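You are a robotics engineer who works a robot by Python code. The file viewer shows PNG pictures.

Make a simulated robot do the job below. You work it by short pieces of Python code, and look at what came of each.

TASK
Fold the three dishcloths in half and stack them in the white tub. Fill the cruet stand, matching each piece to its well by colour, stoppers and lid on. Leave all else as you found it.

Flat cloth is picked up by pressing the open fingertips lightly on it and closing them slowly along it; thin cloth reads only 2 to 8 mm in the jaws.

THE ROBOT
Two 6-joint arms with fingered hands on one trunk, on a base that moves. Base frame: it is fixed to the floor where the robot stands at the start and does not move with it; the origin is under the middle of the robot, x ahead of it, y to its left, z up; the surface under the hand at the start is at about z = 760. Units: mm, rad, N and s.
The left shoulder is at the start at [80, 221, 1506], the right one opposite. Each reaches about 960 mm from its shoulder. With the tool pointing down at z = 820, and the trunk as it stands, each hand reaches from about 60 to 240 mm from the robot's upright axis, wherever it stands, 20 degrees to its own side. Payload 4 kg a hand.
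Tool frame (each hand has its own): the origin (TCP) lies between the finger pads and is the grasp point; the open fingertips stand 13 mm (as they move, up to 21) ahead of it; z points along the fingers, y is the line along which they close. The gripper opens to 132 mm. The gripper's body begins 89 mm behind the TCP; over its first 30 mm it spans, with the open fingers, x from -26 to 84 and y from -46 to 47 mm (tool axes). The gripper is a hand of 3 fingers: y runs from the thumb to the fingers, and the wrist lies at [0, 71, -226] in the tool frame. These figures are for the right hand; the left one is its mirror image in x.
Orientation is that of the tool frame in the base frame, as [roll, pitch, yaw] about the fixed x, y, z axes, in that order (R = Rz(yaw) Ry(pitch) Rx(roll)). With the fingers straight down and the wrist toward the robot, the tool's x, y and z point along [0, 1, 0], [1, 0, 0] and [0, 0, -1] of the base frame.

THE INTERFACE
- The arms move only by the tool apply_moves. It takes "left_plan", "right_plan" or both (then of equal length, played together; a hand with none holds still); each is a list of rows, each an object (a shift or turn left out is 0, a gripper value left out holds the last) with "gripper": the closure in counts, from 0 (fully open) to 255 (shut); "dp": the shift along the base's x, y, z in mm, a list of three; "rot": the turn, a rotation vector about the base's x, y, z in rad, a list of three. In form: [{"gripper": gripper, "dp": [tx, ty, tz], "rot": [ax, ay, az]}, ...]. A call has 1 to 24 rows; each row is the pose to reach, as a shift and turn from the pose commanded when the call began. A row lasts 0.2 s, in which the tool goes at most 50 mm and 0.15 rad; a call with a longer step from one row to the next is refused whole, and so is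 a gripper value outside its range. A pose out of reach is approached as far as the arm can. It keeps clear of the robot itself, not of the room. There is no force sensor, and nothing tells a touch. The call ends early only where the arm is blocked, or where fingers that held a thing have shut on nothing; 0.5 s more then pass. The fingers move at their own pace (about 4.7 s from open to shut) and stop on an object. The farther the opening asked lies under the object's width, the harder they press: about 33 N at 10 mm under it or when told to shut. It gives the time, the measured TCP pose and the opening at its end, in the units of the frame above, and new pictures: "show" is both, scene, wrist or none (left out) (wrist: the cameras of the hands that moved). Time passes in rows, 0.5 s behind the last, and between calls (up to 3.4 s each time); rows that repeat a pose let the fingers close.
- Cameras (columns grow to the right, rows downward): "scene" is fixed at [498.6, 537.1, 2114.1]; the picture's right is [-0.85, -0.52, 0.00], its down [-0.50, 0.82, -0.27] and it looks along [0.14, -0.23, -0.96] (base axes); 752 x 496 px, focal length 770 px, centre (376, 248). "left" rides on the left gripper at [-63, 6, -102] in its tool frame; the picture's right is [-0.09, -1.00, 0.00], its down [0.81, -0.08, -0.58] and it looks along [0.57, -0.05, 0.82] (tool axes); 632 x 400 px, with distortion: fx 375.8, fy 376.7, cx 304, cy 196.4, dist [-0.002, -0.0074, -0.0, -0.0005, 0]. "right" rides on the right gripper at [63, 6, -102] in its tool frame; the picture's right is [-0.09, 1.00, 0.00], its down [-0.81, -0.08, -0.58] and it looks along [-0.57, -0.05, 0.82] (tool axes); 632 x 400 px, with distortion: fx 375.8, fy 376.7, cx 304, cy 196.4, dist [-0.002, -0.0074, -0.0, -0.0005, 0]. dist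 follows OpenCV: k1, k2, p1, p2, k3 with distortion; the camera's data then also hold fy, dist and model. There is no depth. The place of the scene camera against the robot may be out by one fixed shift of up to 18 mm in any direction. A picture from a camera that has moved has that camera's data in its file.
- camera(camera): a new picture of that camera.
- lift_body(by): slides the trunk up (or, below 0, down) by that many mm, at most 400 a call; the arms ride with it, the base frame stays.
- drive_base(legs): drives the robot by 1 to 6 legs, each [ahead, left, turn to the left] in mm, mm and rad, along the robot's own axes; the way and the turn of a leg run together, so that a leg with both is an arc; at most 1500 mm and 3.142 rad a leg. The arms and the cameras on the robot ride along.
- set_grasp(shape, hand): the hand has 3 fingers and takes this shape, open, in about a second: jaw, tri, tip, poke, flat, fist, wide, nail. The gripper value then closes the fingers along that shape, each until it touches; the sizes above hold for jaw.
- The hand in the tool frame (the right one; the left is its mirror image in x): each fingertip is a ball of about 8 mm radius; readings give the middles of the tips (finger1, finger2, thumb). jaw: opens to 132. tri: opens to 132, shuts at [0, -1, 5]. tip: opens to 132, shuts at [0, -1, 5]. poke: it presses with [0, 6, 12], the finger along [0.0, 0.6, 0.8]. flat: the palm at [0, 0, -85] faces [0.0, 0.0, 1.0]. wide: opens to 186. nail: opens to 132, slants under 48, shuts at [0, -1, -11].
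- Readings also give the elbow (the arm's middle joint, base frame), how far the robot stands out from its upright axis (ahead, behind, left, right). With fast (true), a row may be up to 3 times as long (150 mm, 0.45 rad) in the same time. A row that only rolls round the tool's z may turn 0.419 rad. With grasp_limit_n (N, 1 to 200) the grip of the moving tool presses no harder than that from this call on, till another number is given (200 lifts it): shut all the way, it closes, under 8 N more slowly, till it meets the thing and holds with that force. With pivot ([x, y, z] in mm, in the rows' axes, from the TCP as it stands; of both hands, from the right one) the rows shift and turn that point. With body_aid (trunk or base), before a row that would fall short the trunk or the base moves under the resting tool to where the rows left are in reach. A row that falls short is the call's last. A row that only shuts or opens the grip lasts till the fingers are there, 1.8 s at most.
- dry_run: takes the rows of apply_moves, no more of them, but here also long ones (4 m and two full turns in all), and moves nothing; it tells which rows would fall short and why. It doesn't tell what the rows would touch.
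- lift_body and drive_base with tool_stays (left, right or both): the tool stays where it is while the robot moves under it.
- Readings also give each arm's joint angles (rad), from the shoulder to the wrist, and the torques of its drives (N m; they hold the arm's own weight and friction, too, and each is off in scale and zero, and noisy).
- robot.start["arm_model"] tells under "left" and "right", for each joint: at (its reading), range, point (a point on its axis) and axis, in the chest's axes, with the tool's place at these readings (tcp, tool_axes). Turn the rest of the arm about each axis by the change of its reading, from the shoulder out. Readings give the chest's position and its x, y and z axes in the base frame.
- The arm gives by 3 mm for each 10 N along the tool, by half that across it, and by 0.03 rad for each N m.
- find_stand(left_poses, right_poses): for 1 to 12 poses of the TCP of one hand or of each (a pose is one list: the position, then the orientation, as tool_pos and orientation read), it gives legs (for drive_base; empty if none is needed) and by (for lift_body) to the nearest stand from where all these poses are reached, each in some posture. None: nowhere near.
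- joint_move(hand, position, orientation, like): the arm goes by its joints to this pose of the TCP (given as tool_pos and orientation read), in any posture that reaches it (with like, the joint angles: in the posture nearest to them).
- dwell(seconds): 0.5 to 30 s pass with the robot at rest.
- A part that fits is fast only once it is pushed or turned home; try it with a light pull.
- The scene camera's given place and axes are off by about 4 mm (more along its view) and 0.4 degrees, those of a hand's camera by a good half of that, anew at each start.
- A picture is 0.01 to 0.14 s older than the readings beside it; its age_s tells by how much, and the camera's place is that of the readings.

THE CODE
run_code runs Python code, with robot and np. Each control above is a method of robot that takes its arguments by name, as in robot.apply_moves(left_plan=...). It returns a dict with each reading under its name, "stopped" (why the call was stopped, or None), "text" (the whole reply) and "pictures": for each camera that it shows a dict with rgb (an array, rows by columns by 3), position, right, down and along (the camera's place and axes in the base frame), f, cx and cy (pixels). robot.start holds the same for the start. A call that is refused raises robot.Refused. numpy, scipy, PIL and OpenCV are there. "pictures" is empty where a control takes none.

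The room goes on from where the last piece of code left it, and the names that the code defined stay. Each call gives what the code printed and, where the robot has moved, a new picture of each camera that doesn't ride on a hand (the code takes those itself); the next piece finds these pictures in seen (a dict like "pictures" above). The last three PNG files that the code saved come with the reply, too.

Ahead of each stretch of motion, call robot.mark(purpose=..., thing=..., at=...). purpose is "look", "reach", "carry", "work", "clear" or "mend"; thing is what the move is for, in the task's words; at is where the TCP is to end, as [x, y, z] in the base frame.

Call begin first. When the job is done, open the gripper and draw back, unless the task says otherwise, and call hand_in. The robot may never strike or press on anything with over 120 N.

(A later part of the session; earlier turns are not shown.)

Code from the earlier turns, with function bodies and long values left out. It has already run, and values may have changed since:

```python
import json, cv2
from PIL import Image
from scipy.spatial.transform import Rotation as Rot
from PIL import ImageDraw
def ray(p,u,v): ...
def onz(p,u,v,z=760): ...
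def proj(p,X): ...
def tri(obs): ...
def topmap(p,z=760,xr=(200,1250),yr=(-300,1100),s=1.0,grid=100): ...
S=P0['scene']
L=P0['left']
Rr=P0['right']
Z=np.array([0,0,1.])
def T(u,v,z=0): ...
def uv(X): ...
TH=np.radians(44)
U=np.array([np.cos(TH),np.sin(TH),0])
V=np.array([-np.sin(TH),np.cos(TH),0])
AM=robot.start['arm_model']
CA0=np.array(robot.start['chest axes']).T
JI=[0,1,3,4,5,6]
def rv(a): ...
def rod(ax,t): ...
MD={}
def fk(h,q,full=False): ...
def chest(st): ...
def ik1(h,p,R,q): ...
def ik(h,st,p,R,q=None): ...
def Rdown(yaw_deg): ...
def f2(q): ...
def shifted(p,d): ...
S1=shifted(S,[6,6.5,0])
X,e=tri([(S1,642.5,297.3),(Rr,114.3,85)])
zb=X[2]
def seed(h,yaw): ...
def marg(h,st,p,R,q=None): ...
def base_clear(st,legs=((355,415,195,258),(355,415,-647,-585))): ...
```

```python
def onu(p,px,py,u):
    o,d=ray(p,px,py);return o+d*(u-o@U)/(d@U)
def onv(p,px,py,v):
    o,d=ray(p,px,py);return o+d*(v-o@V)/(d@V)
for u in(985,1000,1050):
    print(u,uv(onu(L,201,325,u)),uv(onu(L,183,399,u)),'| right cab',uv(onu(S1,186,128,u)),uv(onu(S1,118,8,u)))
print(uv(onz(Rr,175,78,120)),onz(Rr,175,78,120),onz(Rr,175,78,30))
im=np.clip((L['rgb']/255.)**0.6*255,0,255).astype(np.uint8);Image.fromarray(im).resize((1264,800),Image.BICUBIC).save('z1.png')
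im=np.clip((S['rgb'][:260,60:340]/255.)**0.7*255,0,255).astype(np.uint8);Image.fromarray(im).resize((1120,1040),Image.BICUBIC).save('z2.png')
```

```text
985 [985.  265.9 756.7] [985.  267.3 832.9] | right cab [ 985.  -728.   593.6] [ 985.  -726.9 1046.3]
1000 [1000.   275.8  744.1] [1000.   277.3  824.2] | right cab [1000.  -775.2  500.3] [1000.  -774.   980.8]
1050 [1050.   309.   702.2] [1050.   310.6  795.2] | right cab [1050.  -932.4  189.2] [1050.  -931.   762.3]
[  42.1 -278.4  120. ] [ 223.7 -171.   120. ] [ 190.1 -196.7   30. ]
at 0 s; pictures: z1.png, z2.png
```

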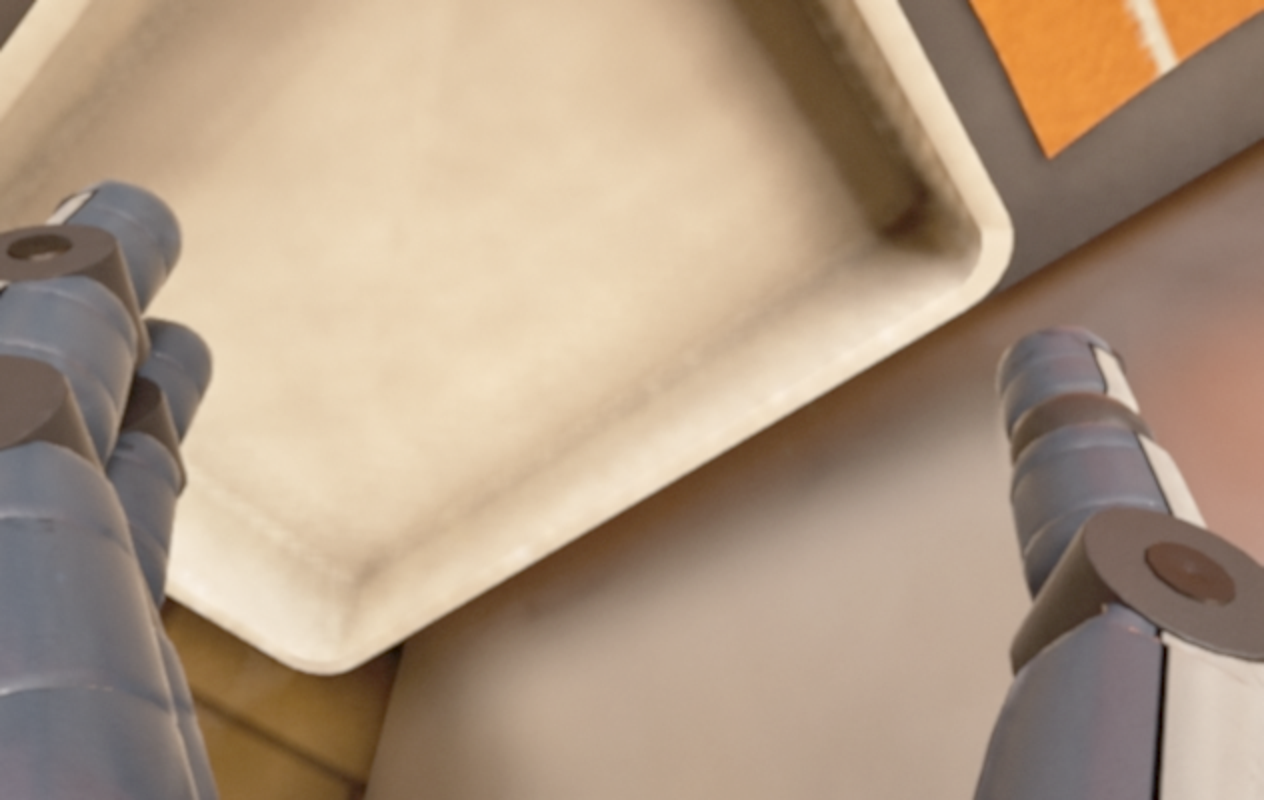

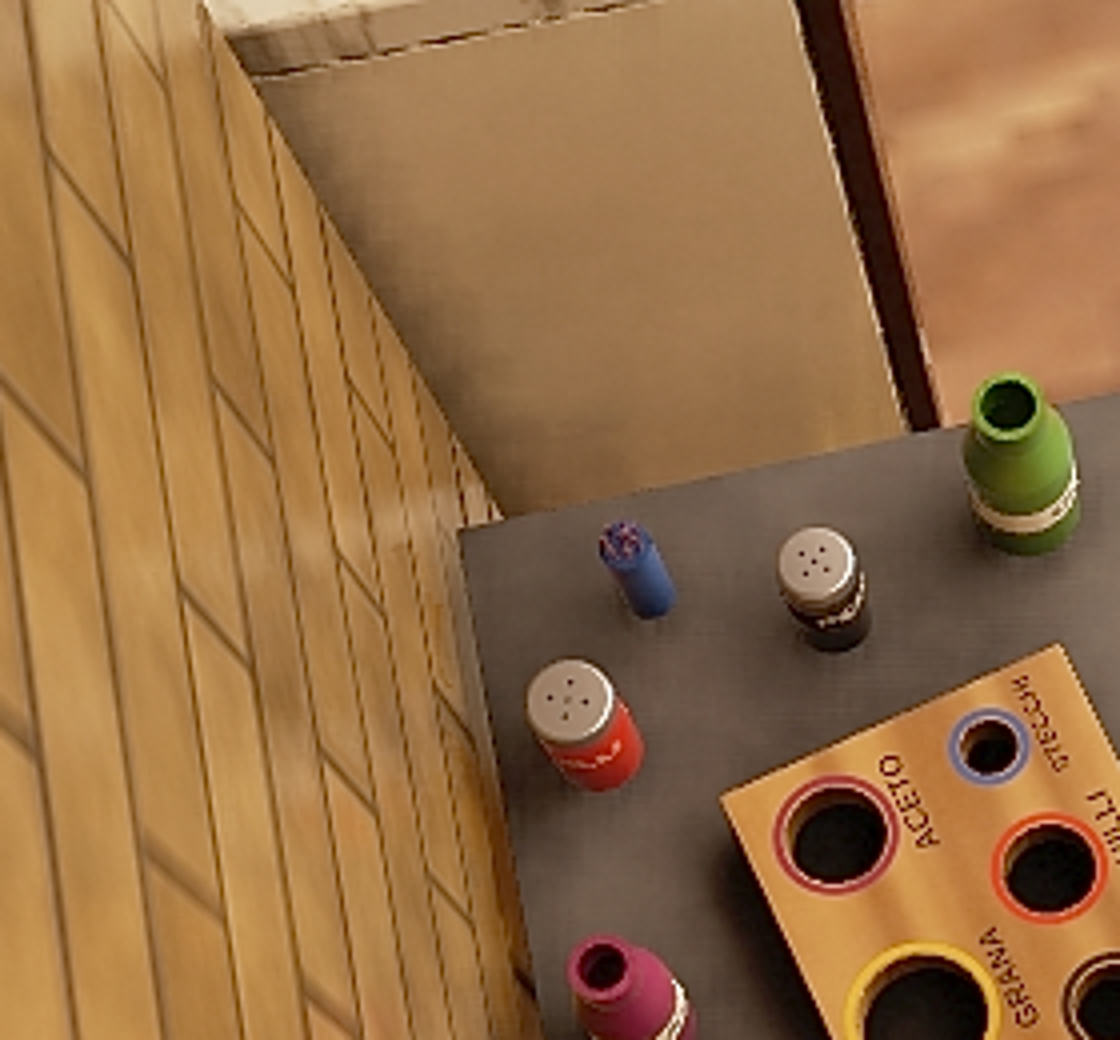

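```python
from scipy.interpolate import PchipInterpolator
from scipy.spatial.transform import Slerp
ST=dict(robot.start)
def meas(h,r=None):
    r=r or ST
    return np.array(r[h+'_tool_pos'],float),Rot.from_euler('xyz',r[h+'_orientation']).as_matrix()
CMD={h:meas(h) for h in('left','right')}
def ang(A,B): return np.linalg.norm(Rot.from_matrix(B@A.T).as_rotvec())
def path(h,wps,step=42,rstep=0.13):
    P=[CMD[h][0]];Rs=[CMD[h][1]]
    for p,R in wps:
        P.append(P[-1] if p is None else np.array(p,float));Rs.append(Rs[-1] if R is None else R)
    c=np.r_[0,np.cumsum([max(np.linalg.norm(P[i+1]-P[i])/step,ang(Rs[i],Rs[i+1])/rstep,1e-3) for i in range(len(P)-1)])]
    Pu=uv(np.array(P))
    fp=PchipInterpolator(c,Pu) if len(P)>2 else (lambda s:Pu[0]+(Pu[1]-Pu[0])*s/c[-1])
    fr=Slerp(c,Rot.from_matrix(Rs))
    ss=np.linspace(0,c[-1],200);pp=[T(*fp(s)) for s in ss];rr=fr(np.clip(ss,0,c[-1])).as_matrix()
    cc=np.r_[0,np.cumsum([max(np.linalg.norm(pp[i+1]-pp[i])/step,ang(rr[i],rr[i+1])/rstep,1e-9) for i in range(199)])]
    def f(t):
        s=min(np.interp(t*cc[-1],cc,ss),c[-1]);return T(*fp(s)),fr(s).as_matrix()
    return f,cc[-1]
def prof(n):
    w=np.ones(n)
    if n>=5: w[0]=.55;w[-1]=.35;w[-2]=.75
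    elif n>=3: w[0]=.7;w[-1]=.55
    return np.cumsum(w)/w.sum()
def plan(L=None,R=None,n=None,step=42,rstep=0.13):
    fs={h:path(h,w,step,rstep) for h,w in(('left',L),('right',R)) if w is not None}
    c=max(v[1] for v in fs.values())
    if n is None:
        n=1
        while np.diff(np.r_[0,prof(n)]).max()*c>1.02: n+=1
    return {h:[v[0](t) for t in prof(n)] for h,v in fs.items()}
def rows(h,poses,g=None):
    p0,R0=CMD[h];out=[]
    for i,(p,R) in enumerate(poses):
        r={'dp':[float(x) for x in p-p0],'rot':[float(x) for x in Rot.from_matrix(R@R0.T).as_rotvec()]}
        gi=g[i] if isinstance(g,(list,np.ndarray)) else g
        if gi is not None: r['gripper']=float(gi)
        out.append(r)
    return out
def rep(r,hs=('left','right')):
    print('t',r['clock'],'stopped',r['stopped'],'chest',uv(np.array(r['chest position'])))
    for h in hs:
        p,R=meas(h,r);print(' ',h,'uvz',uv(p),'err',uv(p-CMD[h][0]),f'{ang(R,CMD[h][1]):.3f}','w',r[h+'_gripper_width'],'q',f2(np.array(r[h+'_joint angles'])[JI]),'tau',f2(np.array(r[h+'_joint torques'])[JI]))
PICS=[]
def run(pl,gl=None,gr=None,show='none',**kw):
    global ST
    G={'left':gl,'right':gr};n=len(next(iter(pl.values())));k=int(np.ceil(n/24));cuts=[round(i*n/k) for i in range(k+1)]
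    for a,b in zip(cuts[:-1],cuts[1:]):
        args={h+'_plan':rows(h,ps[a:b],G[h][a:b] if isinstance(G[h],(list,np.ndarray)) else G[h]) for h,ps in pl.items()}
        r=robot.apply_moves(**args,show=show if b==n else 'none',**kw);ST=r
        for h,ps in pl.items(): CMD[h]=ps[b-1]
        if r['stopped']:
            print(r['text']);rep(r,pl.keys())
            for h in pl: CMD[h]=meas(h)
            raise RuntimeError('stopped')
    rep(r,pl.keys());return r
def dry(pl):
    n=len(next(iter(pl.values())));idx=np.unique(np.round(np.linspace(0,n-1,min(n,24))).astype(int))
    r=robot.dry_run(**{h+'_plan':rows(h,[ps[i] for i in idx]) for h,ps in pl.items()});print(n,'rows:',r['text'][:900]);return r
def snap(c,name=None,sc=2,gamma=1):
    p=robot.camera(camera=c)['pictures'][c];p['cam']=c;PICS.append(p)
    if name:
        im=p['rgb'] if gamma==1 else ((p['rgb']/255.)**gamma*255).astype(np.uint8)
        Image.fromarray(im).resize((im.shape[1]*sc,im.shape[0]*sc),Image.BICUBIC).save(name+'.png')
    return p
def Rt(yaw,lean=0,side=0):
    # lean>0: fingers point away from the robot (+u); side>0: fingers point to the left (+v)
    return rod(U,np.radians(side))@rod(V,-np.radians(lean))@Rdown(yaw)
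print(uv(Rt(90,20,0)[:,2])*10,uv(Rt(90,0,20)[:,2])*10)
pl=plan(L=[(T(560,40,900),Rt(-40,5)),(T(250,-150,870),Rt(-35,18))],R=[(np.array([260,-200,885.]),Rt(-134))])
dry(pl)
```

```text
[ 3.4 -0.  -9.4] [ 0.   3.4 -9.4]
15 rows: left hand would fall short: row 2, 3, 4, 5, 6, 7, 8, 9, 10, 11, 12, 13, 14, 15 (row 2: joint 5 at its end (1 is at the shoulder); short by 40.0 mm and 0.017 rad; another posture of the arm reaches the last pose; with body_aid the robot looks for a place from which the rows are in reach)
right hand would fall short: row 1, 2, 3, 4, 5, 6, 7, 8, 9, 10, 11, 12, 13, 14, 15 (row 1: joint 5 at its end (1 is at the shoulder); short by 14.0 mm and 0.052 rad; the last pose is in reach with the trunk moved by 50.0 mm; with body_aid the robot looks for a place from which the rows are in reach)
left fingertips at the last pose, as now bent (base frame): [[357.0, 64.0, 883.0], [353.0, 87.0, 888.0], [212.0, 56.0, 849.0]]
right fingertips at the last pose, as now bent (base frame): [[271.0, -275.0, 881.0], [247.0, -275.0, 881.0], [259.0, -126.0, 882.0]]
at 0 s; pictures: scene
```

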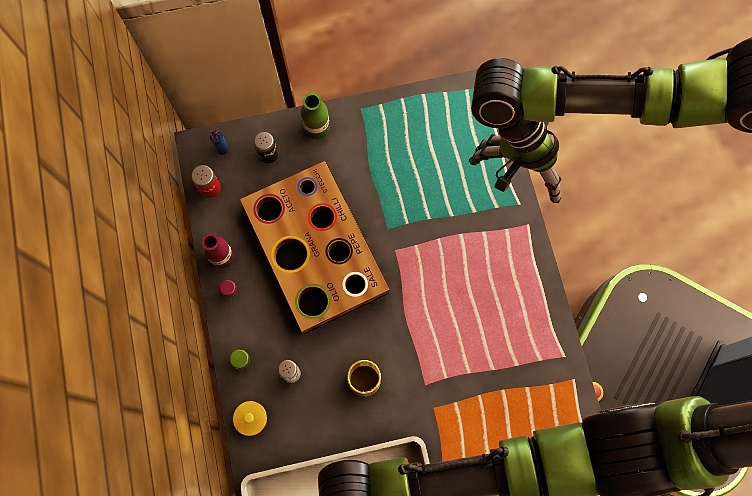

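```python
def curchest(): return np.array(ST['chest position']),np.array(ST['chest axes']).T
def chk(pl,st=None,q0=None,verbose=False):
    c,Rc=curchest() if st is None else chest(st);out={}
    for h,ps in pl.items():
        q=np.array(ST[h+'_joint angles'])[JI] if q0 is None else q0[h];Q=[];E=[];EL=[];WR=[]
        for p,R in ps:
            q,e=ik1(h,Rc.T@(p-c),Rc.T@R,q);Q.append(q);E.append(e);pts=fk(h,q,True)[2];EL.append(uv(c+Rc@pts[2]));WR.append(uv(c+Rc@pts[4]))
        Q=np.array(Q);EL=np.array(EL);WR=np.array(WR)
        print(h,len(ps),'bad',[i for i,e in enumerate(E) if e>4e-3],'qmin',f2(Q.min(0)),'qmax',f2(Q.max(0)),'end',f2(Q[-1]),'maxstep %.2f'%(np.abs(np.diff(Q,axis=0)).max() if len(Q)>1 else 0))
        print('    elbow end',EL[-1],'zmin %.0f vmax %.0f'%(EL[:,2].min(),EL[:,1].max()),'wrist end',WR[-1],'umax %.0f vmax %.0f'%(WR[:,0].max(),WR[:,1].max()))
        if verbose:
            for q in Q: print('   ',f2(q))
        out[h]=Q[-1]
    return out
def Rb(yaw,lean): return rod([0,1,0],-np.radians(lean))@Rdown(yaw-44)   # robot axes at the start
pl=plan(L=[(T(640,70,900),rod(V,-np.radians(14))@Rb(0,0)),(T(430,-40,885),Rb(10,22)),(T(250,-150,870),Rb(15,22))],R=[(np.array([520,-5,900.]),Rb(-12,8)),(np.array([400,-110,890.]),Rb(-50,10)),(np.array([260,-200,885.]),Rb(-90,0))])
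chk(pl,verbose=False);dry(pl)
```

```text
left 15 bad [1, 3, 4, 5, 6] qmin [-0.64 -0.46 1.04 -0.47 -2.01 -0.76] qmax [0.69 0.47 2.02 0.31 -1.69 0.89] end [-0.64 -0.41 1.97 0.31 -1.69 0.89] maxstep 0.28
    elbow end [ 192.8  215.  1146.7] zmin 1129 vmax 222 wrist end [ 247.5 -122.1 1104.7] umax 750 vmax 60
right 15 bad [0, 1] qmin [-0.41 -0.52 0.85 0.32 -2.01 0.52] qmax [0.27 0.58 2.05 0.68 -1.71 1.34] end [0.27 -0.52 2.05 0.68 -1.71 1.34] maxstep 0.23
    elbow end [-173.7  -82.3 1161.9] zmin 1129 vmax -82 wrist end [  -1.  -375.4 1110.6] umax 441 vmax -375
15 rows: left hand would fall short: row 4, 5, 6, 7 (row 4: joint 5 at its end (1 is at the shoulder); short by 21.0 mm and 0.035 rad; another posture of the arm reaches the last pose; with body_aid the robot looks for a place from which the rows are in reach)
right hand would fall short: row 1, 2, 3, 4, 5, 6, 7, 8, 9, 10, 11, 15 (row 1: joint 5 at its end (1 is at the shoulder); short by 7.0 mm and 0.052 rad; the last pose is in reach with the trunk moved by 50.0 mm; with body_aid the robot looks for a place from which the rows are in reach)
left fingertips at the last pose, as now bent (base frame): [[354.0, 72.0, 895.0], [348.0, 95.0, 893.0], [217.0, 45.0, 841.0]]
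right fingertips at the last pose, as now bent (base frame): [[271.0, -275.0, 881.0], [247.0, -275.0, 881.0], [259.0, -126.0, 882.0]]
at 0 s; pictures: scene
```

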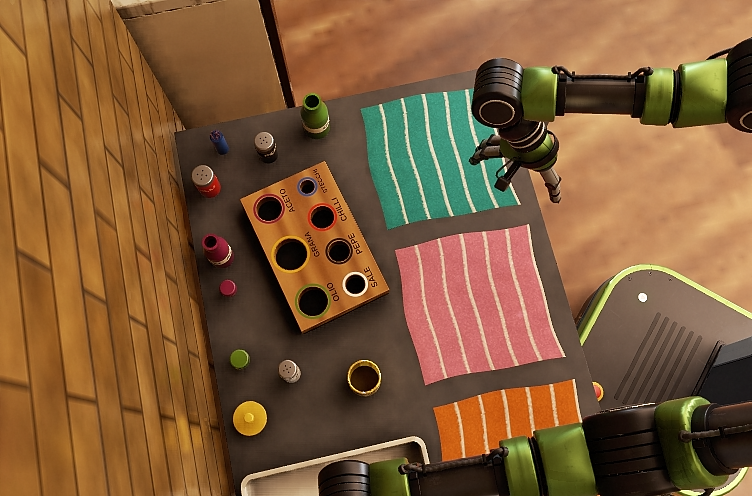

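```python
def emul(st,p,R):
    c,Rc=chest(st);c0,R0=curchest();A=R0@Rc.T
    return c0+A@(p-c),A@R
def drytest(st,Lp=None,Rp=None,pre=True):
    args={}
    for h,ps in(('left',Lp),('right',Rp)):
        if ps is None: continue
        w=[emul(st,*x) for x in ps]
        s=1 if h=='left' else -1
        p0=CMD[h][0]
        pre_=[(p0+np.array([-10,0,-10]),Rb(s*25,18)),(np.array([430,s*200,900.]),Rb(s*80,10))]
        args[h+'_plan']=rows(h,pre_+w)
    r=robot.dry_run(**args);print('\n'.join(l for l in r['text'].split('\n') if 'fingertips' not in l))
for st in[(200,-120,44,1340),(150,-120,44,1340)]:
  print(st)
  for vc in(-190,100,-485):
    print(' cloth',vc);drytest(st,[(T(585,vc,775),Rt(90)),(T(585,vc,940),Rt(90))],[(T(412,vc,775),Rt(-90)),(T(412,vc,940),Rt(-90))])
```

```text
(200, -120, 44, 1340)
 cloth -190
left hand would fall short: row 2, 3, 4 (row 2: joint 5 at its end (1 is at the shoulder); short by 362.0 mm and 0.89 rad; no clear posture reaches the last pose from here; it does with the base 71.0 mm ahead and -71.0 to the left; with body_aid the robot looks for a place from which the rows are in reach)
right hand would fall short: row 4 (row 4: joint 3 at its end (1 is at the shoulder); short by 61.0 mm and 0.0 rad; no clear posture reaches the last pose from here; it does with the base -100.0 mm ahead and 0.0 to the left; it does with the tool turned by [0.367, 0.367, 0.0] rad about the base axes; with body_aid the robot looks for a place from which the rows are in reach)
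 cloth 100
left hand would fall short: row 2, 3, 4 (row 2: joint 5 at its end (1 is at the shoulder); short by 362.0 mm and 0.89 rad; no clear posture reaches the last pose from here; it does with the base -212.0 mm ahead and 212.0 to the left; it does with the tool turned by [0.367, -0.367, 0.0] rad about the base axes; with body_aid the robot looks for a place from which the rows are in reach)
right hand would fall short: row 4 (row 4: the arm would meet the other arm; short by 112.0 mm and 0.0 rad; another posture of the arm reaches the last pose; with body_aid the robot looks for a place from which the rows are in reach)
 cloth -485
left hand would fall short: row 2, 3, 4 (row 2: joint 5 at its end (1 is at the shoulder); short by 362.0 mm and 0.89 rad; the last pose is in reach with the trunk moved by -350.0 mm; with body_aid the robot looks for a place from which the rows are in reach)
right hand would fall short: row 3, 4 (row 3: joint 5 at its end (1 is at the shoulder); short by 128.0 mm and 0.122 rad; the last pose is in reach with the trunk moved by -500.0 mm; with body_aid the robot looks for a place from which the rows are in reach)
(150, -120, 44, 1340)
 cloth -190
left hand would fall short: row 2, 3, 4 (row 2: joint 5 at its end (1 is at the shoulder); short by 362.0 mm and 0.89 rad; the last pose is in reach with the trunk moved by -50.0 mm; with body_aid the robot looks for a place from which the rows are in reach)
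right hand would fall short: row 4 (row 4: joint 3 at its end (1 is at the shoulder); short by 24.0 mm and 0.0 rad; the last pose is in reach with the trunk moved by 50.0 mm; with body_aid the robot looks for a place from which the rows are in reach)
 cloth 100
left hand would fall short: row 2, 3, 4 (row 2: joint 5 at its end (1 is at the shoulder); short by 362.0 mm and 0.89 rad; no clear posture reaches the last pose from here; it does with the base 141.0 mm ahead and 141.0 to the left; it does with the tool turned by [0.367, -0.367, 0.0] rad about the base axes; with body_aid the robot looks for a place from which the rows are in reach)
 cloth -485
left hand would fall short: row 2, 3, 4 (row 2: joint 5 at its end (1 is at the shoulder); short by 362.0 mm and 0.89 rad; the last pose is in reach with the trunk moved by -300.0 mm; with body_aid the robot looks for a place from which the rows are in reach)
right hand would fall short: row 3, 4 (row 3: joint 5 at its end (1 is at the shoulder); short by 104.0 mm and 0.105 rad; no clear posture reaches the last pose from here; it does with the base -318.0 mm ahead and -318.0 to the left; with body_aid the robot looks for a place from which the rows are in reach)
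at 0 s; pictures: scene
```

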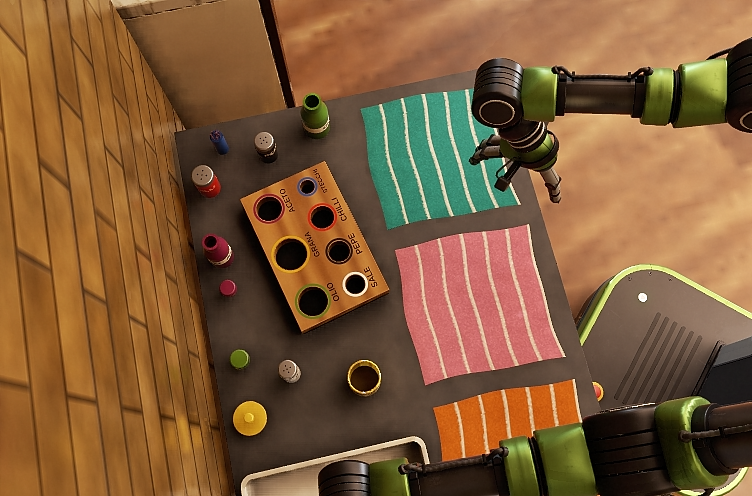

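```python
def mg(h,st,p,R):
    c,Rc=chest(st);pl_=Rc.T@(p-c);Rl=Rc.T@R
    m=MD[h];w=pl_+Rl@np.array([0,70.7,-225.6]);sh=m['pt'][1];s=1 if h=='left' else -1
    yaw=s*np.arctan2(w[1]-sh[1],w[0]-sh[0])
    q,e=ik1(h,pl_,Rl,[yaw,0.3,1.4,0.68,-1.5,1.9-0.5*(yaw+0.3)])
    if e>3e-3: return -1,q
    mm=np.minimum(q-m['lo'],m['hi']-q);mm[2]=min(q[2]-0.25,m['hi'][2]-q[2])
    return mm.min(),q
def setm(st,poses): return min(mg(h,st,p,R)[0] for h,p,R in poses)
def clothposes(vc,ln=12): return [('left',T(585,vc,775),Rt(90)),('right',T(412,vc,775),Rt(-90)),('left',T(590,vc,930),Rt(90,ln)),('right',T(417,vc,930),Rt(-90,ln))]
def tubposes(ln): return [(h,T(u,v,z),Rt(yw,ln,sd)) for h,u,yw in(('left',893,90),('right',720,-90)) for v,z,sd in((170,935,12),(185,870,15),(65,780,15))]
for ub in(80,130,180):
  for vb in(-100,-160):
    for zc in(1290,1340,1390):
        st=(ub,vb,44,zc)
        print(st,' cloth o/p/t',f2([setm(st,clothposes(vc)) for vc in(100,-190,-485)]),' tub',f2([setm(st,tubposes(l)) for l in(0,12,22)]))
```

```text
(80, -100, 44, 1290)  cloth o/p/t [-1.00 -1.00 -1.00]  tub [-1.00 -1.00 0.29]
(80, -100, 44, 1340)  cloth o/p/t [0.03 0.03 -1.00]  tub [-1.00 -1.00 -1.00]
(80, -100, 44, 1390)  cloth o/p/t [0.14 0.14 -1.00]  tub [-1.00 -1.00 -1.00]
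(80, -160, 44, 1290)  cloth o/p/t [-1.00 0.00 -1.00]  tub [-1.00 -1.00 0.30]
(80, -160, 44, 1340)  cloth o/p/t [-1.00 0.09 -1.00]  tub [-1.00 -1.00 -1.00]
(80, -160, 44, 1390)  cloth o/p/t [0.05 0.19 -1.00]  tub [-1.00 -1.00 -1.00]
(130, -100, 44, 1290)  cloth o/p/t [-1.00 -1.00 -1.00]  tub [-1.00 0.21 0.27]
(130, -100, 44, 1340)  cloth o/p/t [0.00 -1.00 -1.00]  tub [-1.00 0.16 0.37]
(130, -100, 44, 1390)  cloth o/p/t [0.11 0.05 -1.00]  tub [-1.00 -1.00 0.21]
(130, -160, 44, 1290)  cloth o/p/t [-1.00 -1.00 -1.00]  tub [-1.00 0.19 0.25]
(130, -160, 44, 1340)  cloth o/p/t [-1.00 -1.00 -1.00]  tub [-1.00 0.19 0.34]
(130, -160, 44, 1390)  cloth o/p/t [0.01 0.10 -1.00]  tub [-1.00 -1.00 0.23]
(180, -100, 44, 1290)  cloth o/p/t [-1.00 -1.00 -1.00]  tub [0.03 0.09 0.17]
(180, -100, 44, 1340)  cloth o/p/t [-1.00 -1.00 -1.00]  tub [0.13 0.19 0.28]
(180, -100, 44, 1390)  cloth o/p/t [0.10 -1.00 -1.00]  tub [-1.00 0.30 0.38]
(180, -160, 44, 1290)  cloth o/p/t [-1.00 -1.00 -1.00]  tub [0.01 0.07 0.14]
(180, -160, 44, 1340)  cloth o/p/t [-1.00 -1.00 -1.00]  tub [0.11 0.16 0.24]
(180, -160, 44, 1390)  cloth o/p/t [-1.00 0.03 -1.00]  tub [-1.00 0.27 0.35]
at 0 s; pictures: none, as the robot has not moved
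```

```python
def qnow(h): return np.array(ST[h+'_joint angles'])[JI]
def solve(h,p,R,q=None):
    c,Rc=curchest();q,e=ik1(h,Rc.T@(p-c),Rc.T@R,qnow(h) if q is None else q);assert e<4e-3,(h,e,q);return q
def jplan(goals,n=None,step=42,rstep=0.13,bump=None):
    c,Rc=curchest();F={};cs=[]
    for h,qs in goals.items():
        q0=solve(h,*CMD[h]) if False else ik1(h,Rc.T@(CMD[h][0]-c),Rc.T@CMD[h][1],qnow(h))[0]
        Q=np.array([q0]+list(qs));k=np.r_[0,np.cumsum(np.abs(np.diff(Q,axis=0)).max(1))]
        fq=PchipInterpolator(k,Q);ss=np.linspace(0,k[-1],150);P=[fk(h,fq(s)) for s in ss]
        cc=np.r_[0,np.cumsum([max(np.linalg.norm(P[i+1][0]-P[i][0])/step,ang(P[i][1],P[i+1][1])/rstep,1e-9) for i in range(149)])]
        F[h]=(fq,ss,cc);cs.append(cc[-1])
    if n is None:
        n=1
        while np.diff(np.r_[0,prof(n)]).max()*max(cs)>1.02: n+=1
    out={}
    for h,(fq,ss,cc) in F.items():
        out[h]=[]
        for t in prof(n):
            p,R=fk(h,fq(np.interp(t*cc[-1],cc,ss)));out[h].append((c+Rc@p,Rot.from_matrix(Rc@R).as_matrix()))
    return out
qL=solve('left',T(250,-260,870),Rb(20,18),[-0.6,-0.2,1.8,0.3,-1.7,0.9]);qR=solve('right',np.array([290,-230,880.]),Rb(-90,10),[0,-0.3,1.8,0.68,-1.6,1.5])
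print(f2(qL),f2(qR))
ql0,qr0=qnow('left'),qnow('right')
def mid(a,b,t,pitch): q=a+(b-a)*t;q[4]=pitch;return q
pl=jplan({'left':[mid(ql0,qL,.12,-1.82),qL],'right':[mid(qr0,qR,.1,-1.85),qR]})
chk(pl);dry(pl)
for a,b in zip(pl['left'],pl['right']): print(uv(a[0]),uv(b[0]),round(np.linalg.norm(a[0]-b[0])))
```

```text
[-0.65 -0.10 1.71 0.40 -1.74 1.01] [0.44 -0.51 2.02 0.70 -1.68 1.09]
left 19 bad [] qmin [-0.65 -0.10 0.87 -0.44 -1.91 -0.72] qmax [0.67 0.56 1.71 0.40 -1.74 1.01] end [-0.65 -0.10 1.71 0.40 -1.74 1.01] maxstep 0.11
    elbow end [ 211.2  101.4 1129.2] zmin 1129 vmax 101 wrist end [ 262.1 -238.1 1105. ] umax 774 vmax 50
right 19 bad [] qmin [-0.40 -0.51 0.72 0.30 -1.97 0.46] qmax [0.44 0.65 2.02 0.70 -1.68 1.09] end [0.44 -0.51 2.02 0.70 -1.68 1.09] maxstep 0.08
    elbow end [-149.6  -73.9 1160.6] zmin 1129 vmax -74 wrist end [ -28.4 -390.6 1102.2] umax 449 vmax -391
19 rows: right hand would fall short: row 17, 18, 19 (row 17: the arm would meet the robot's body; short by 17.0 mm and 0.052 rad; no clear posture reaches the last pose from here; it does with the base 0.0 mm ahead and 100.0 to the left; it does with the tool turned by [0.262, 0.0, 0.052] rad about the base axes; with body_aid the robot looks for a place from which the rows are in reach)
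left fingertips at the last pose, as now bent (base frame): [[431.0, 0.0, 890.0], [423.0, 22.0, 887.0], [293.0, -40.0, 846.0]]
right fingertips at the last pose, as now bent (base frame): [[301.0, -305.0, 878.0], [278.0, -305.0, 874.0], [289.0, -156.0, 877.0]]
[737.   98.  895.3] [ 407.  -374.3  895.3] 576
[746.6  57.1 888.2] [ 406.9 -388.6  885.1] 561
[744.7  15.  883.3] [ 400.3 -403.8  875.2] 542
[733.6 -26.  879.4] [ 381.4 -418.7  864.6] 528
[718.2 -65.7 876.5] [ 359.8 -431.5  855.5] 513
[ 698.5 -103.5  874.3] [ 336.4 -442.1  848. ] 496
[ 674.7 -138.9  872.8] [ 311.4 -450.2  842.1] 479
[ 647.  -171.3  871.9] [ 285.3 -455.7  837.8] 461
[ 615.8 -200.4  871.4] [ 258.4 -458.4  835. ] 442
[ 581.4 -225.7  871.2] [ 231.1 -458.3  833.8] 422
[ 544.3 -246.8  871.1] [ 204.  -455.4  834.2] 401
[ 505.  -263.4  871.2] [ 177.5 -449.8  836.1] 378
[ 464.  -275.4  871.2] [ 151.9 -441.5  839.5] 355
[ 422.  -282.4  871.2] [ 127.6 -430.8  844.4] 331
[ 379.3 -284.6  871. ] [ 105.1 -417.9  850.8] 306
[ 336.8 -281.7  870.8] [  84.5 -403.1  858.7] 280
[ 294.8 -274.   870.4] [  66.1 -386.6  868.1] 255
[ 264.1 -265.1  870.1] [  54.  -373.3  876. ] 236
[ 250. -260.  870.] [  48.8 -366.9  880. ] 228
at 0 s; pictures: scene
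```

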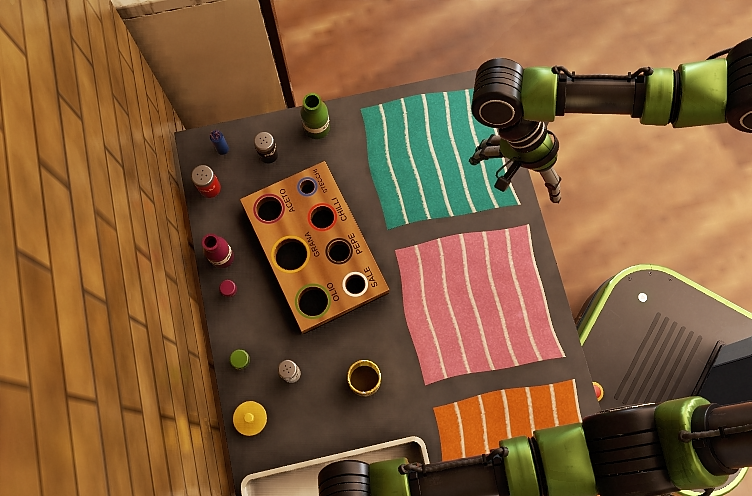

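```python
qR=solve('right',np.array([345,-235,885.]),Rb(-90,10),[0,-0.3,1.8,0.68,-1.6,1.5])
pl=jplan({'left':[mid(ql0,qL,.12,-1.80),qL],'right':[mid(qr0,qR,.1,-1.85),qR]})
n=len(pl['left']);pl['left']=[(p+Z*22*np.sin(np.pi*(i+1)/n),R) for i,(p,R) in enumerate(pl['left'])]
chk(pl);r=dry(pl)
if 'fall short' not in r['text'] or 'no row' in r['text'].lower():
    robot.mark(purpose='reach',thing='dishcloths (hands drawn in for the stand at the table)',at=[float(x) for x in pl['left'][-1][0]])
    r=run(pl,gr=140)
    print(r['right_fingertips'])
    pl1=snap('left','l1',gamma=.7);s1=snap('scene')
```

```text
left 20 bad [] qmin [-0.65 -0.10 0.88 -0.45 -1.92 -0.73] qmax [0.68 0.56 1.71 0.40 -1.74 1.01] end [-0.65 -0.10 1.71 0.40 -1.74 1.01] maxstep 0.10
    elbow end [ 211.2  101.4 1129.2] zmin 1129 vmax 101 wrist end [ 262.1 -238.1 1105. ] umax 775 vmax 52
right 20 bad [] qmin [-0.41 -0.37 0.72 0.30 -1.97 0.47] qmax [0.36 0.65 1.95 0.71 -1.68 1.19] end [0.36 -0.37 1.95 0.71 -1.68 1.19] maxstep 0.08
    elbow end [-139.1 -123.3 1143. ] zmin 1129 vmax -123 wrist end [   7.7 -432.4 1107.2] umax 451 vmax -421
20 rows: every row is in reach
left fingertips at the last pose, as now bent (base frame): [[431.0, 0.0, 890.0], [423.0, 22.0, 887.0], [293.0, -40.0, 846.0]]
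right fingertips at the last pose, as now bent (base frame): [[356.0, -310.0, 883.0], [333.0, -310.0, 879.0], [344.0, -161.0, 882.0]]
t 5.4 stopped None chest [   0.7   -1.4 1506. ]
  left uvz [ 248.5 -259.3  871.3] err [-1.5  0.7  1.3] 0.004 w 131.7 q [-0.66 -0.10 1.72 0.39 -1.74 1.01] tau [-0.94 8.04 5.58 0.12 0.00 -0.06]
  right uvz [  83.2 -409.2  886.2] err [-1.7 -0.5  1.2] 0.002 w 59.6 q [0.37 -0.38 1.96 0.71 -1.68 1.18] tau [1.58 0.29 5.48 0.24 0.03 -0.12]
[[11.6, 37.1, 5.4], [-11.9, 37.1, 5.7], [0.0, -38.4, 4.5]]
at 5 s; pictures: scene, l1.png
```

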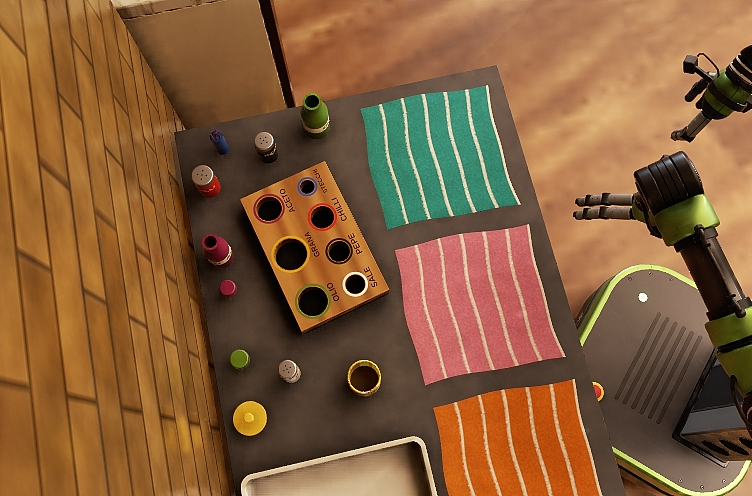

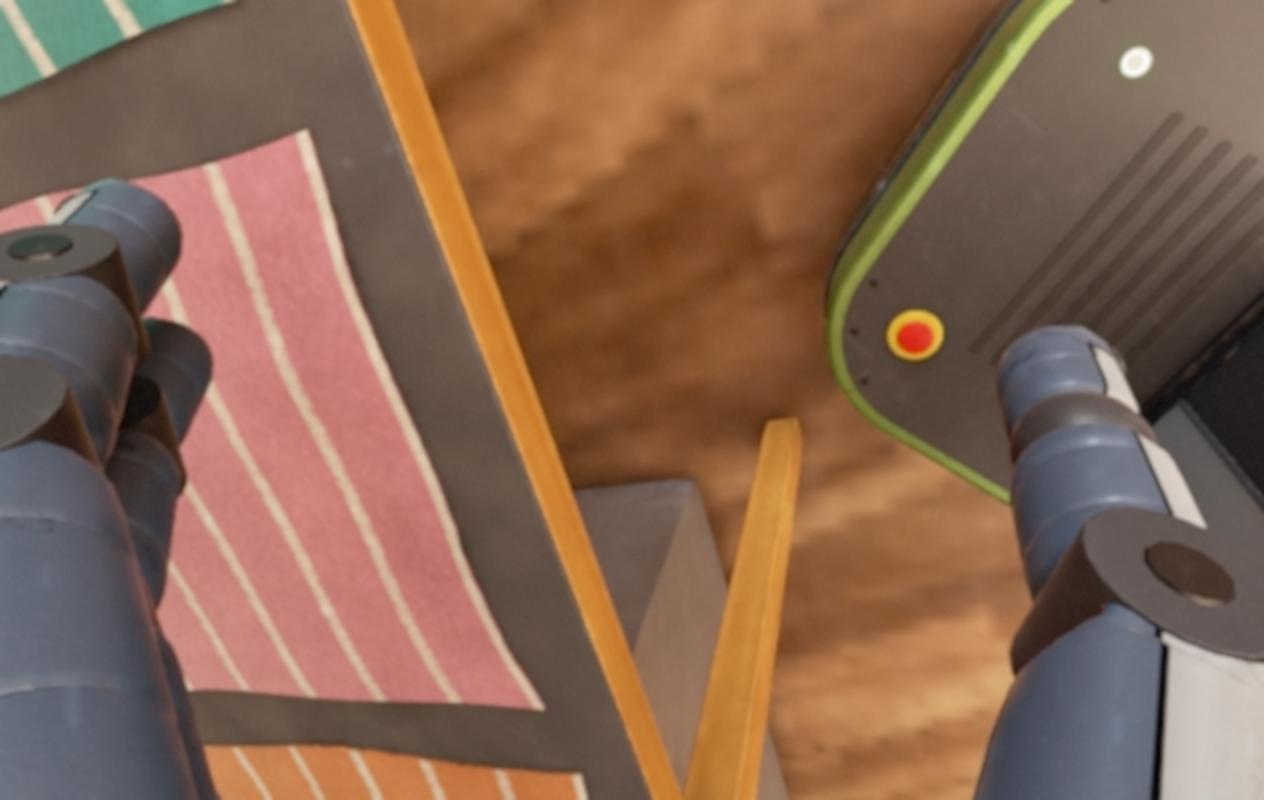

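```python
p=pl1
print('leg foot',uv(onz(p,383,210,0)),uv(onz(p,398,209,0)),uv(onz(p,401,218,0)))
print('pillar foot',uv(onz(p,345,240,0)),uv(onz(p,290,245,0)))
print('floor seen to',uv(onz(p,205,5,0)),uv(onz(p,250,150,0)),uv(onz(p,250,150,260)))
for u in(360,380,400): print('leg top',uv(onu(p,342,399,u)),uv(onu(p,378,399,u)))
print('pillar edges',uv(onv(p,318,328,285)),uv(onv(p,393,399,285)))
print('base corner',uv(onz(p,413,150,200)),onz(p,440,90,100),onz(p,440,90,200))
for n,a,b in(('pinkNR',(153.5,64.5),(529,224.5)),('pinkNL',(272,355),(565.5,356.5)),('orNR',(291.5,386),(575,379))):
    print(n,uv(onz(p,*a)),uv(onz(S1,*b)))
print('pinkNR L/R',tri([(p,153.5,64.5),(Rr,201.5,40)]),uv(tri([(p,153.5,64.5),(Rr,201.5,40)])[0]))
print('edge',uv(onz(p,174,0)),uv(onz(p,322,399)))
```

```text
leg foot [412.4 194.8   0. ] [369.9 198.   -0. ] [367.3 228.    0. ]
pillar foot [550.2 280.7   0. ] [739.7 277.4   0. ]
floor seen to [ 736.4 -462.     0. ] [758.6 -62.7   0. ] [ 611.1 -124.7  260. ]
leg top [360.   74.5 700.2] [360.  207.9 596.9]
leg top [380.  122.  664.6] [380.  272.5 548.1]
leg top [400.  169.6 629.1] [400.  337.2 499.2]
pillar edges [542.2 285.  368.3] [358.1 285.  537. ]
base corner [278.8 -34.9 200. ] [236.4  55.9 100. ] [249.7  41.4 200. ]
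pinkNR [ 372.9 -312.8  760. ] [ 371.5 -312.9  760. ]
pinkNL [378.3 -58.  760. ] [375.3 -64.4 760. ]
orNR [371.9 -19.1 760. ] [370.4 -23.1 760. ]
pinkNR L/R (array([485.1,  33.6, 760.8]), [0.0, 0.0]) [ 372.3 -312.8  760.8]
edge [ 340.9 -341.5  760. ] [346.   -3.9 760. ]
at 5 s; pictures: none, as the robot has not moved
```

```python
def clothposes(vc,l0=8,ln=20): return [('left',T(585,vc,775),Rt(90,l0)),('right',T(412,vc,775),Rt(-90,l0)),('left',T(590,vc,930),Rt(90,ln)),('right',T(417,vc,930),Rt(-90,ln))]
for ub in(120,150,180):
  for vb in(-100,-150):
    for zc in(1360,1390,1420):
        st=(ub,vb,44,zc)
        print(st,' cloth o/p',f2([setm(st,clothposes(vc)) for vc in(100,-190)]),' tub',f2([setm(st,tubposes(l)) for l in(10,15,20)]))
for ub in(40,80,120):
  for vb in(-330,-400,-470):
    print((ub,vb),f2([setm((ub,vb,44,zc),clothposes(-485)) for zc in(1360,1390,1420)]))
```

```text
(120, -100, 44, 1360)  cloth o/p [0.16 -1.00]  tub [-1.00 -1.00 0.26]
(120, -100, 44, 1390)  cloth o/p [0.23 0.04]  tub [-1.00 -1.00 -1.00]
(120, -100, 44, 1420)  cloth o/p [0.30 0.12]  tub [-1.00 -1.00 -1.00]
(120, -150, 44, 1360)  cloth o/p [0.07 0.01]  tub [-1.00 -1.00 0.28]
(120, -150, 44, 1390)  cloth o/p [0.14 0.08]  tub [-1.00 -1.00 -1.00]
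(120, -150, 44, 1420)  cloth o/p [0.20 0.16]  tub [-1.00 -1.00 -1.00]
(150, -100, 44, 1360)  cloth o/p [0.15 -1.00]  tub [0.21 0.32 0.35]
(150, -100, 44, 1390)  cloth o/p [0.23 0.00]  tub [-1.00 0.19 0.40]
(150, -100, 44, 1420)  cloth o/p [0.29 0.08]  tub [-1.00 -1.00 0.05]
(150, -150, 44, 1360)  cloth o/p [0.05 -1.00]  tub [0.24 0.30 0.33]
(150, -150, 44, 1390)  cloth o/p [0.12 0.04]  tub [-1.00 0.22 0.39]
(150, -150, 44, 1420)  cloth o/p [0.19 0.12]  tub [-1.00 -1.00 0.10]
(180, -100, 44, 1360)  cloth o/p [0.15 -1.00]  tub [0.22 0.25 0.30]
(180, -100, 44, 1390)  cloth o/p [0.22 -1.00]  tub [0.28 0.32 0.36]
(180, -100, 44, 1420)  cloth o/p [0.22 0.05]  tub [-0.04 0.34 0.43]
(180, -150, 44, 1360)  cloth o/p [0.03 -1.00]  tub [0.20 0.23 0.27]
(180, -150, 44, 1390)  cloth o/p [0.10 0.01]  tub [0.26 0.29 0.33]
(180, -150, 44, 1420)  cloth o/p [0.17 0.10]  tub [0.06 0.36 0.40]
(40, -330) [0.10 0.16 0.24]
(40, -400) [0.12 0.18 0.26]
(40, -470) [0.18 0.25 0.32]
(80, -330) [0.01 0.09 0.16]
(80, -400) [0.04 0.11 0.18]
(80, -470) [0.11 0.18 0.25]
(120, -330) [-1.00 0.02 0.10]
(120, -400) [-1.00 0.04 0.12]
(120, -470) [0.04 0.11 0.19]
at 5 s; pictures: none, as the robot has not moved
```

```python
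def basepose(r=None):
    r=r or ST;c=np.array(r['chest position']);A=np.array(r['chest axes']).T
    hd=np.arctan2(A[1,0],A[0,0]);return c-rod([0,0,1],hd)@np.array([2.5,0,0]),hd
def leg_to(u,v,hd_deg=44):
    b,hd=basepose();d=rod([0,0,1],-hd)@(T(u,v,b[2])-b);th=np.radians(hd_deg)-hd
    k=1 if abs(th)<1e-3 else (th/2)/np.sin(th/2)
    w=rod([0,0,1],-th/2)@d*k;return [float(w[0]),float(w[1]),float(th)]
def after(r):
    global ST
    ST=r
    for h in CMD: CMD[h]=meas(h)
    rep(r);print('  base',uv(basepose()[0]),'hd %.2f'%np.degrees(basepose()[1]),r['robot x, y, heading'])
print(proj(S1,T(-250,-700,0)),proj(S1,T(-250,-700,260)),proj(S1,T(300,-700,0)))
lg=leg_to(50,-400);print(lg)
robot.mark(purpose='reach',thing='teal dishcloth',at=[float(x) for x in T(590,-485,775)])
r=robot.drive_base(legs=[lg]);after(r);print(r['text'][:300])
```

```text
[645.7 136.2] [678.8  95.9] [466.8 174.4]
[202.24958187168374, -360.8562189114643, 0.767944870877505]
t 8.5 stopped None chest [  45.9 -407.4 1506. ]
  left uvz [ 403.2 -426.6  870.8] err [0. 0. 0.] 0.000 w 131.7 q [-0.66 -0.10 1.72 0.39 -1.74 1.01] tau [-0.79 8.64 5.68 0.11 -0.02 -0.04]
  right uvz [ 383.6 -648.8  885.7] err [0. 0. 0.] 0.000 w 59.6 q [0.37 -0.38 1.96 0.71 -1.68 1.18] tau [1.20 0.27 5.86 0.26 0.00 -0.11]
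  base [  43.4 -407.4 1506. ] hd 43.01 [315.7, -260.9, 0.752]
clock: 8.5
left_tool_pos: [586.4, -26.8, 870.8]
left_orientation: [2.841, 0.105, 2.654]
left_gripper_width: 131.7
left_shape: jaw
left_fingertips: [[-12.0, 72.7, 4.5], [11.7, 73.9, 5.8], [0.1, -75.5, 4.5]]
left_joint angles: [-0.661, -0.101, 0.0, 1.717, 0.393, -1.742, 1.012]
left_joint torques: [-0.
at 9 s; pictures: scene
```

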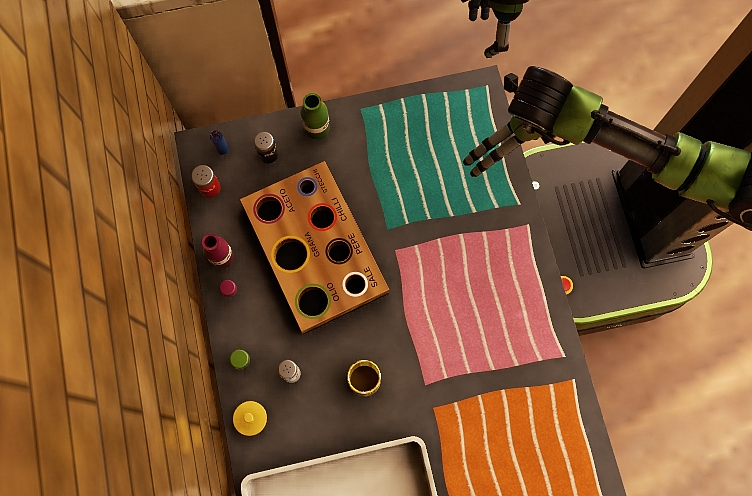

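```python
def tmap(p,z=760,ur=(330,1000),vr=(-660,280),s=1.5,grid=50,gamma=1,lines=True):
    us=ur[1]-np.arange(int((ur[1]-ur[0])*s))/s;vs=vr[1]-np.arange(int((vr[1]-vr[0])*s))/s
    A,B=np.meshgrid(us,vs,indexing='ij');W=A[...,None]*U+B[...,None]*V+z*Z
    q=proj(p,W).astype(np.float32);q[(W-p['position'])@np.array(p['along'])<1]=-10
    im=cv2.remap(p['rgb'],q[...,0],q[...,1],cv2.INTER_CUBIC)
    if gamma!=1: im=((im/255.)**gamma*255).astype(np.uint8)
    I=Image.fromarray(im);D=ImageDraw.Draw(I,'RGBA')
    if lines:
      for x in range(int(np.ceil(ur[0]/grid)*grid),int(ur[1]),grid):
        r=(ur[1]-x)*s;D.line([(0,r),(I.width,r)],fill=(0,255,255,90));D.text((2,r),f'{x}',fill=(255,255,255))
      for y in range(int(np.ceil(vr[0]/grid)*grid),int(vr[1]),grid):
        c=(vr[1]-y)*s;D.line([(c,0),(c,I.height)],fill=(0,255,255,90));D.text((c,2),f'{y}',fill=(255,255,255))
    return I
def hcat(ims):
    W=sum(i.width for i in ims)+6*len(ims);O=Image.new('RGB',(W,max(i.height for i in ims)),'white');x=0
    for i in ims: O.paste(i,(x,0));x+=i.width+6
    return O
l2=snap('left','l2');r2=snap('right')
s1c=shifted(s1,[6,6.5,0])
tmap(s1c).save('map.png')
hcat([tmap(l2,ur=(330,700),vr=(-660,-150),s=1.4),tmap(r2,ur=(330,700),vr=(-660,-150),s=1.4)]).save('m2.png')
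```

```text
at 9 s; pictures: l2.png, map.png, m2.png
```

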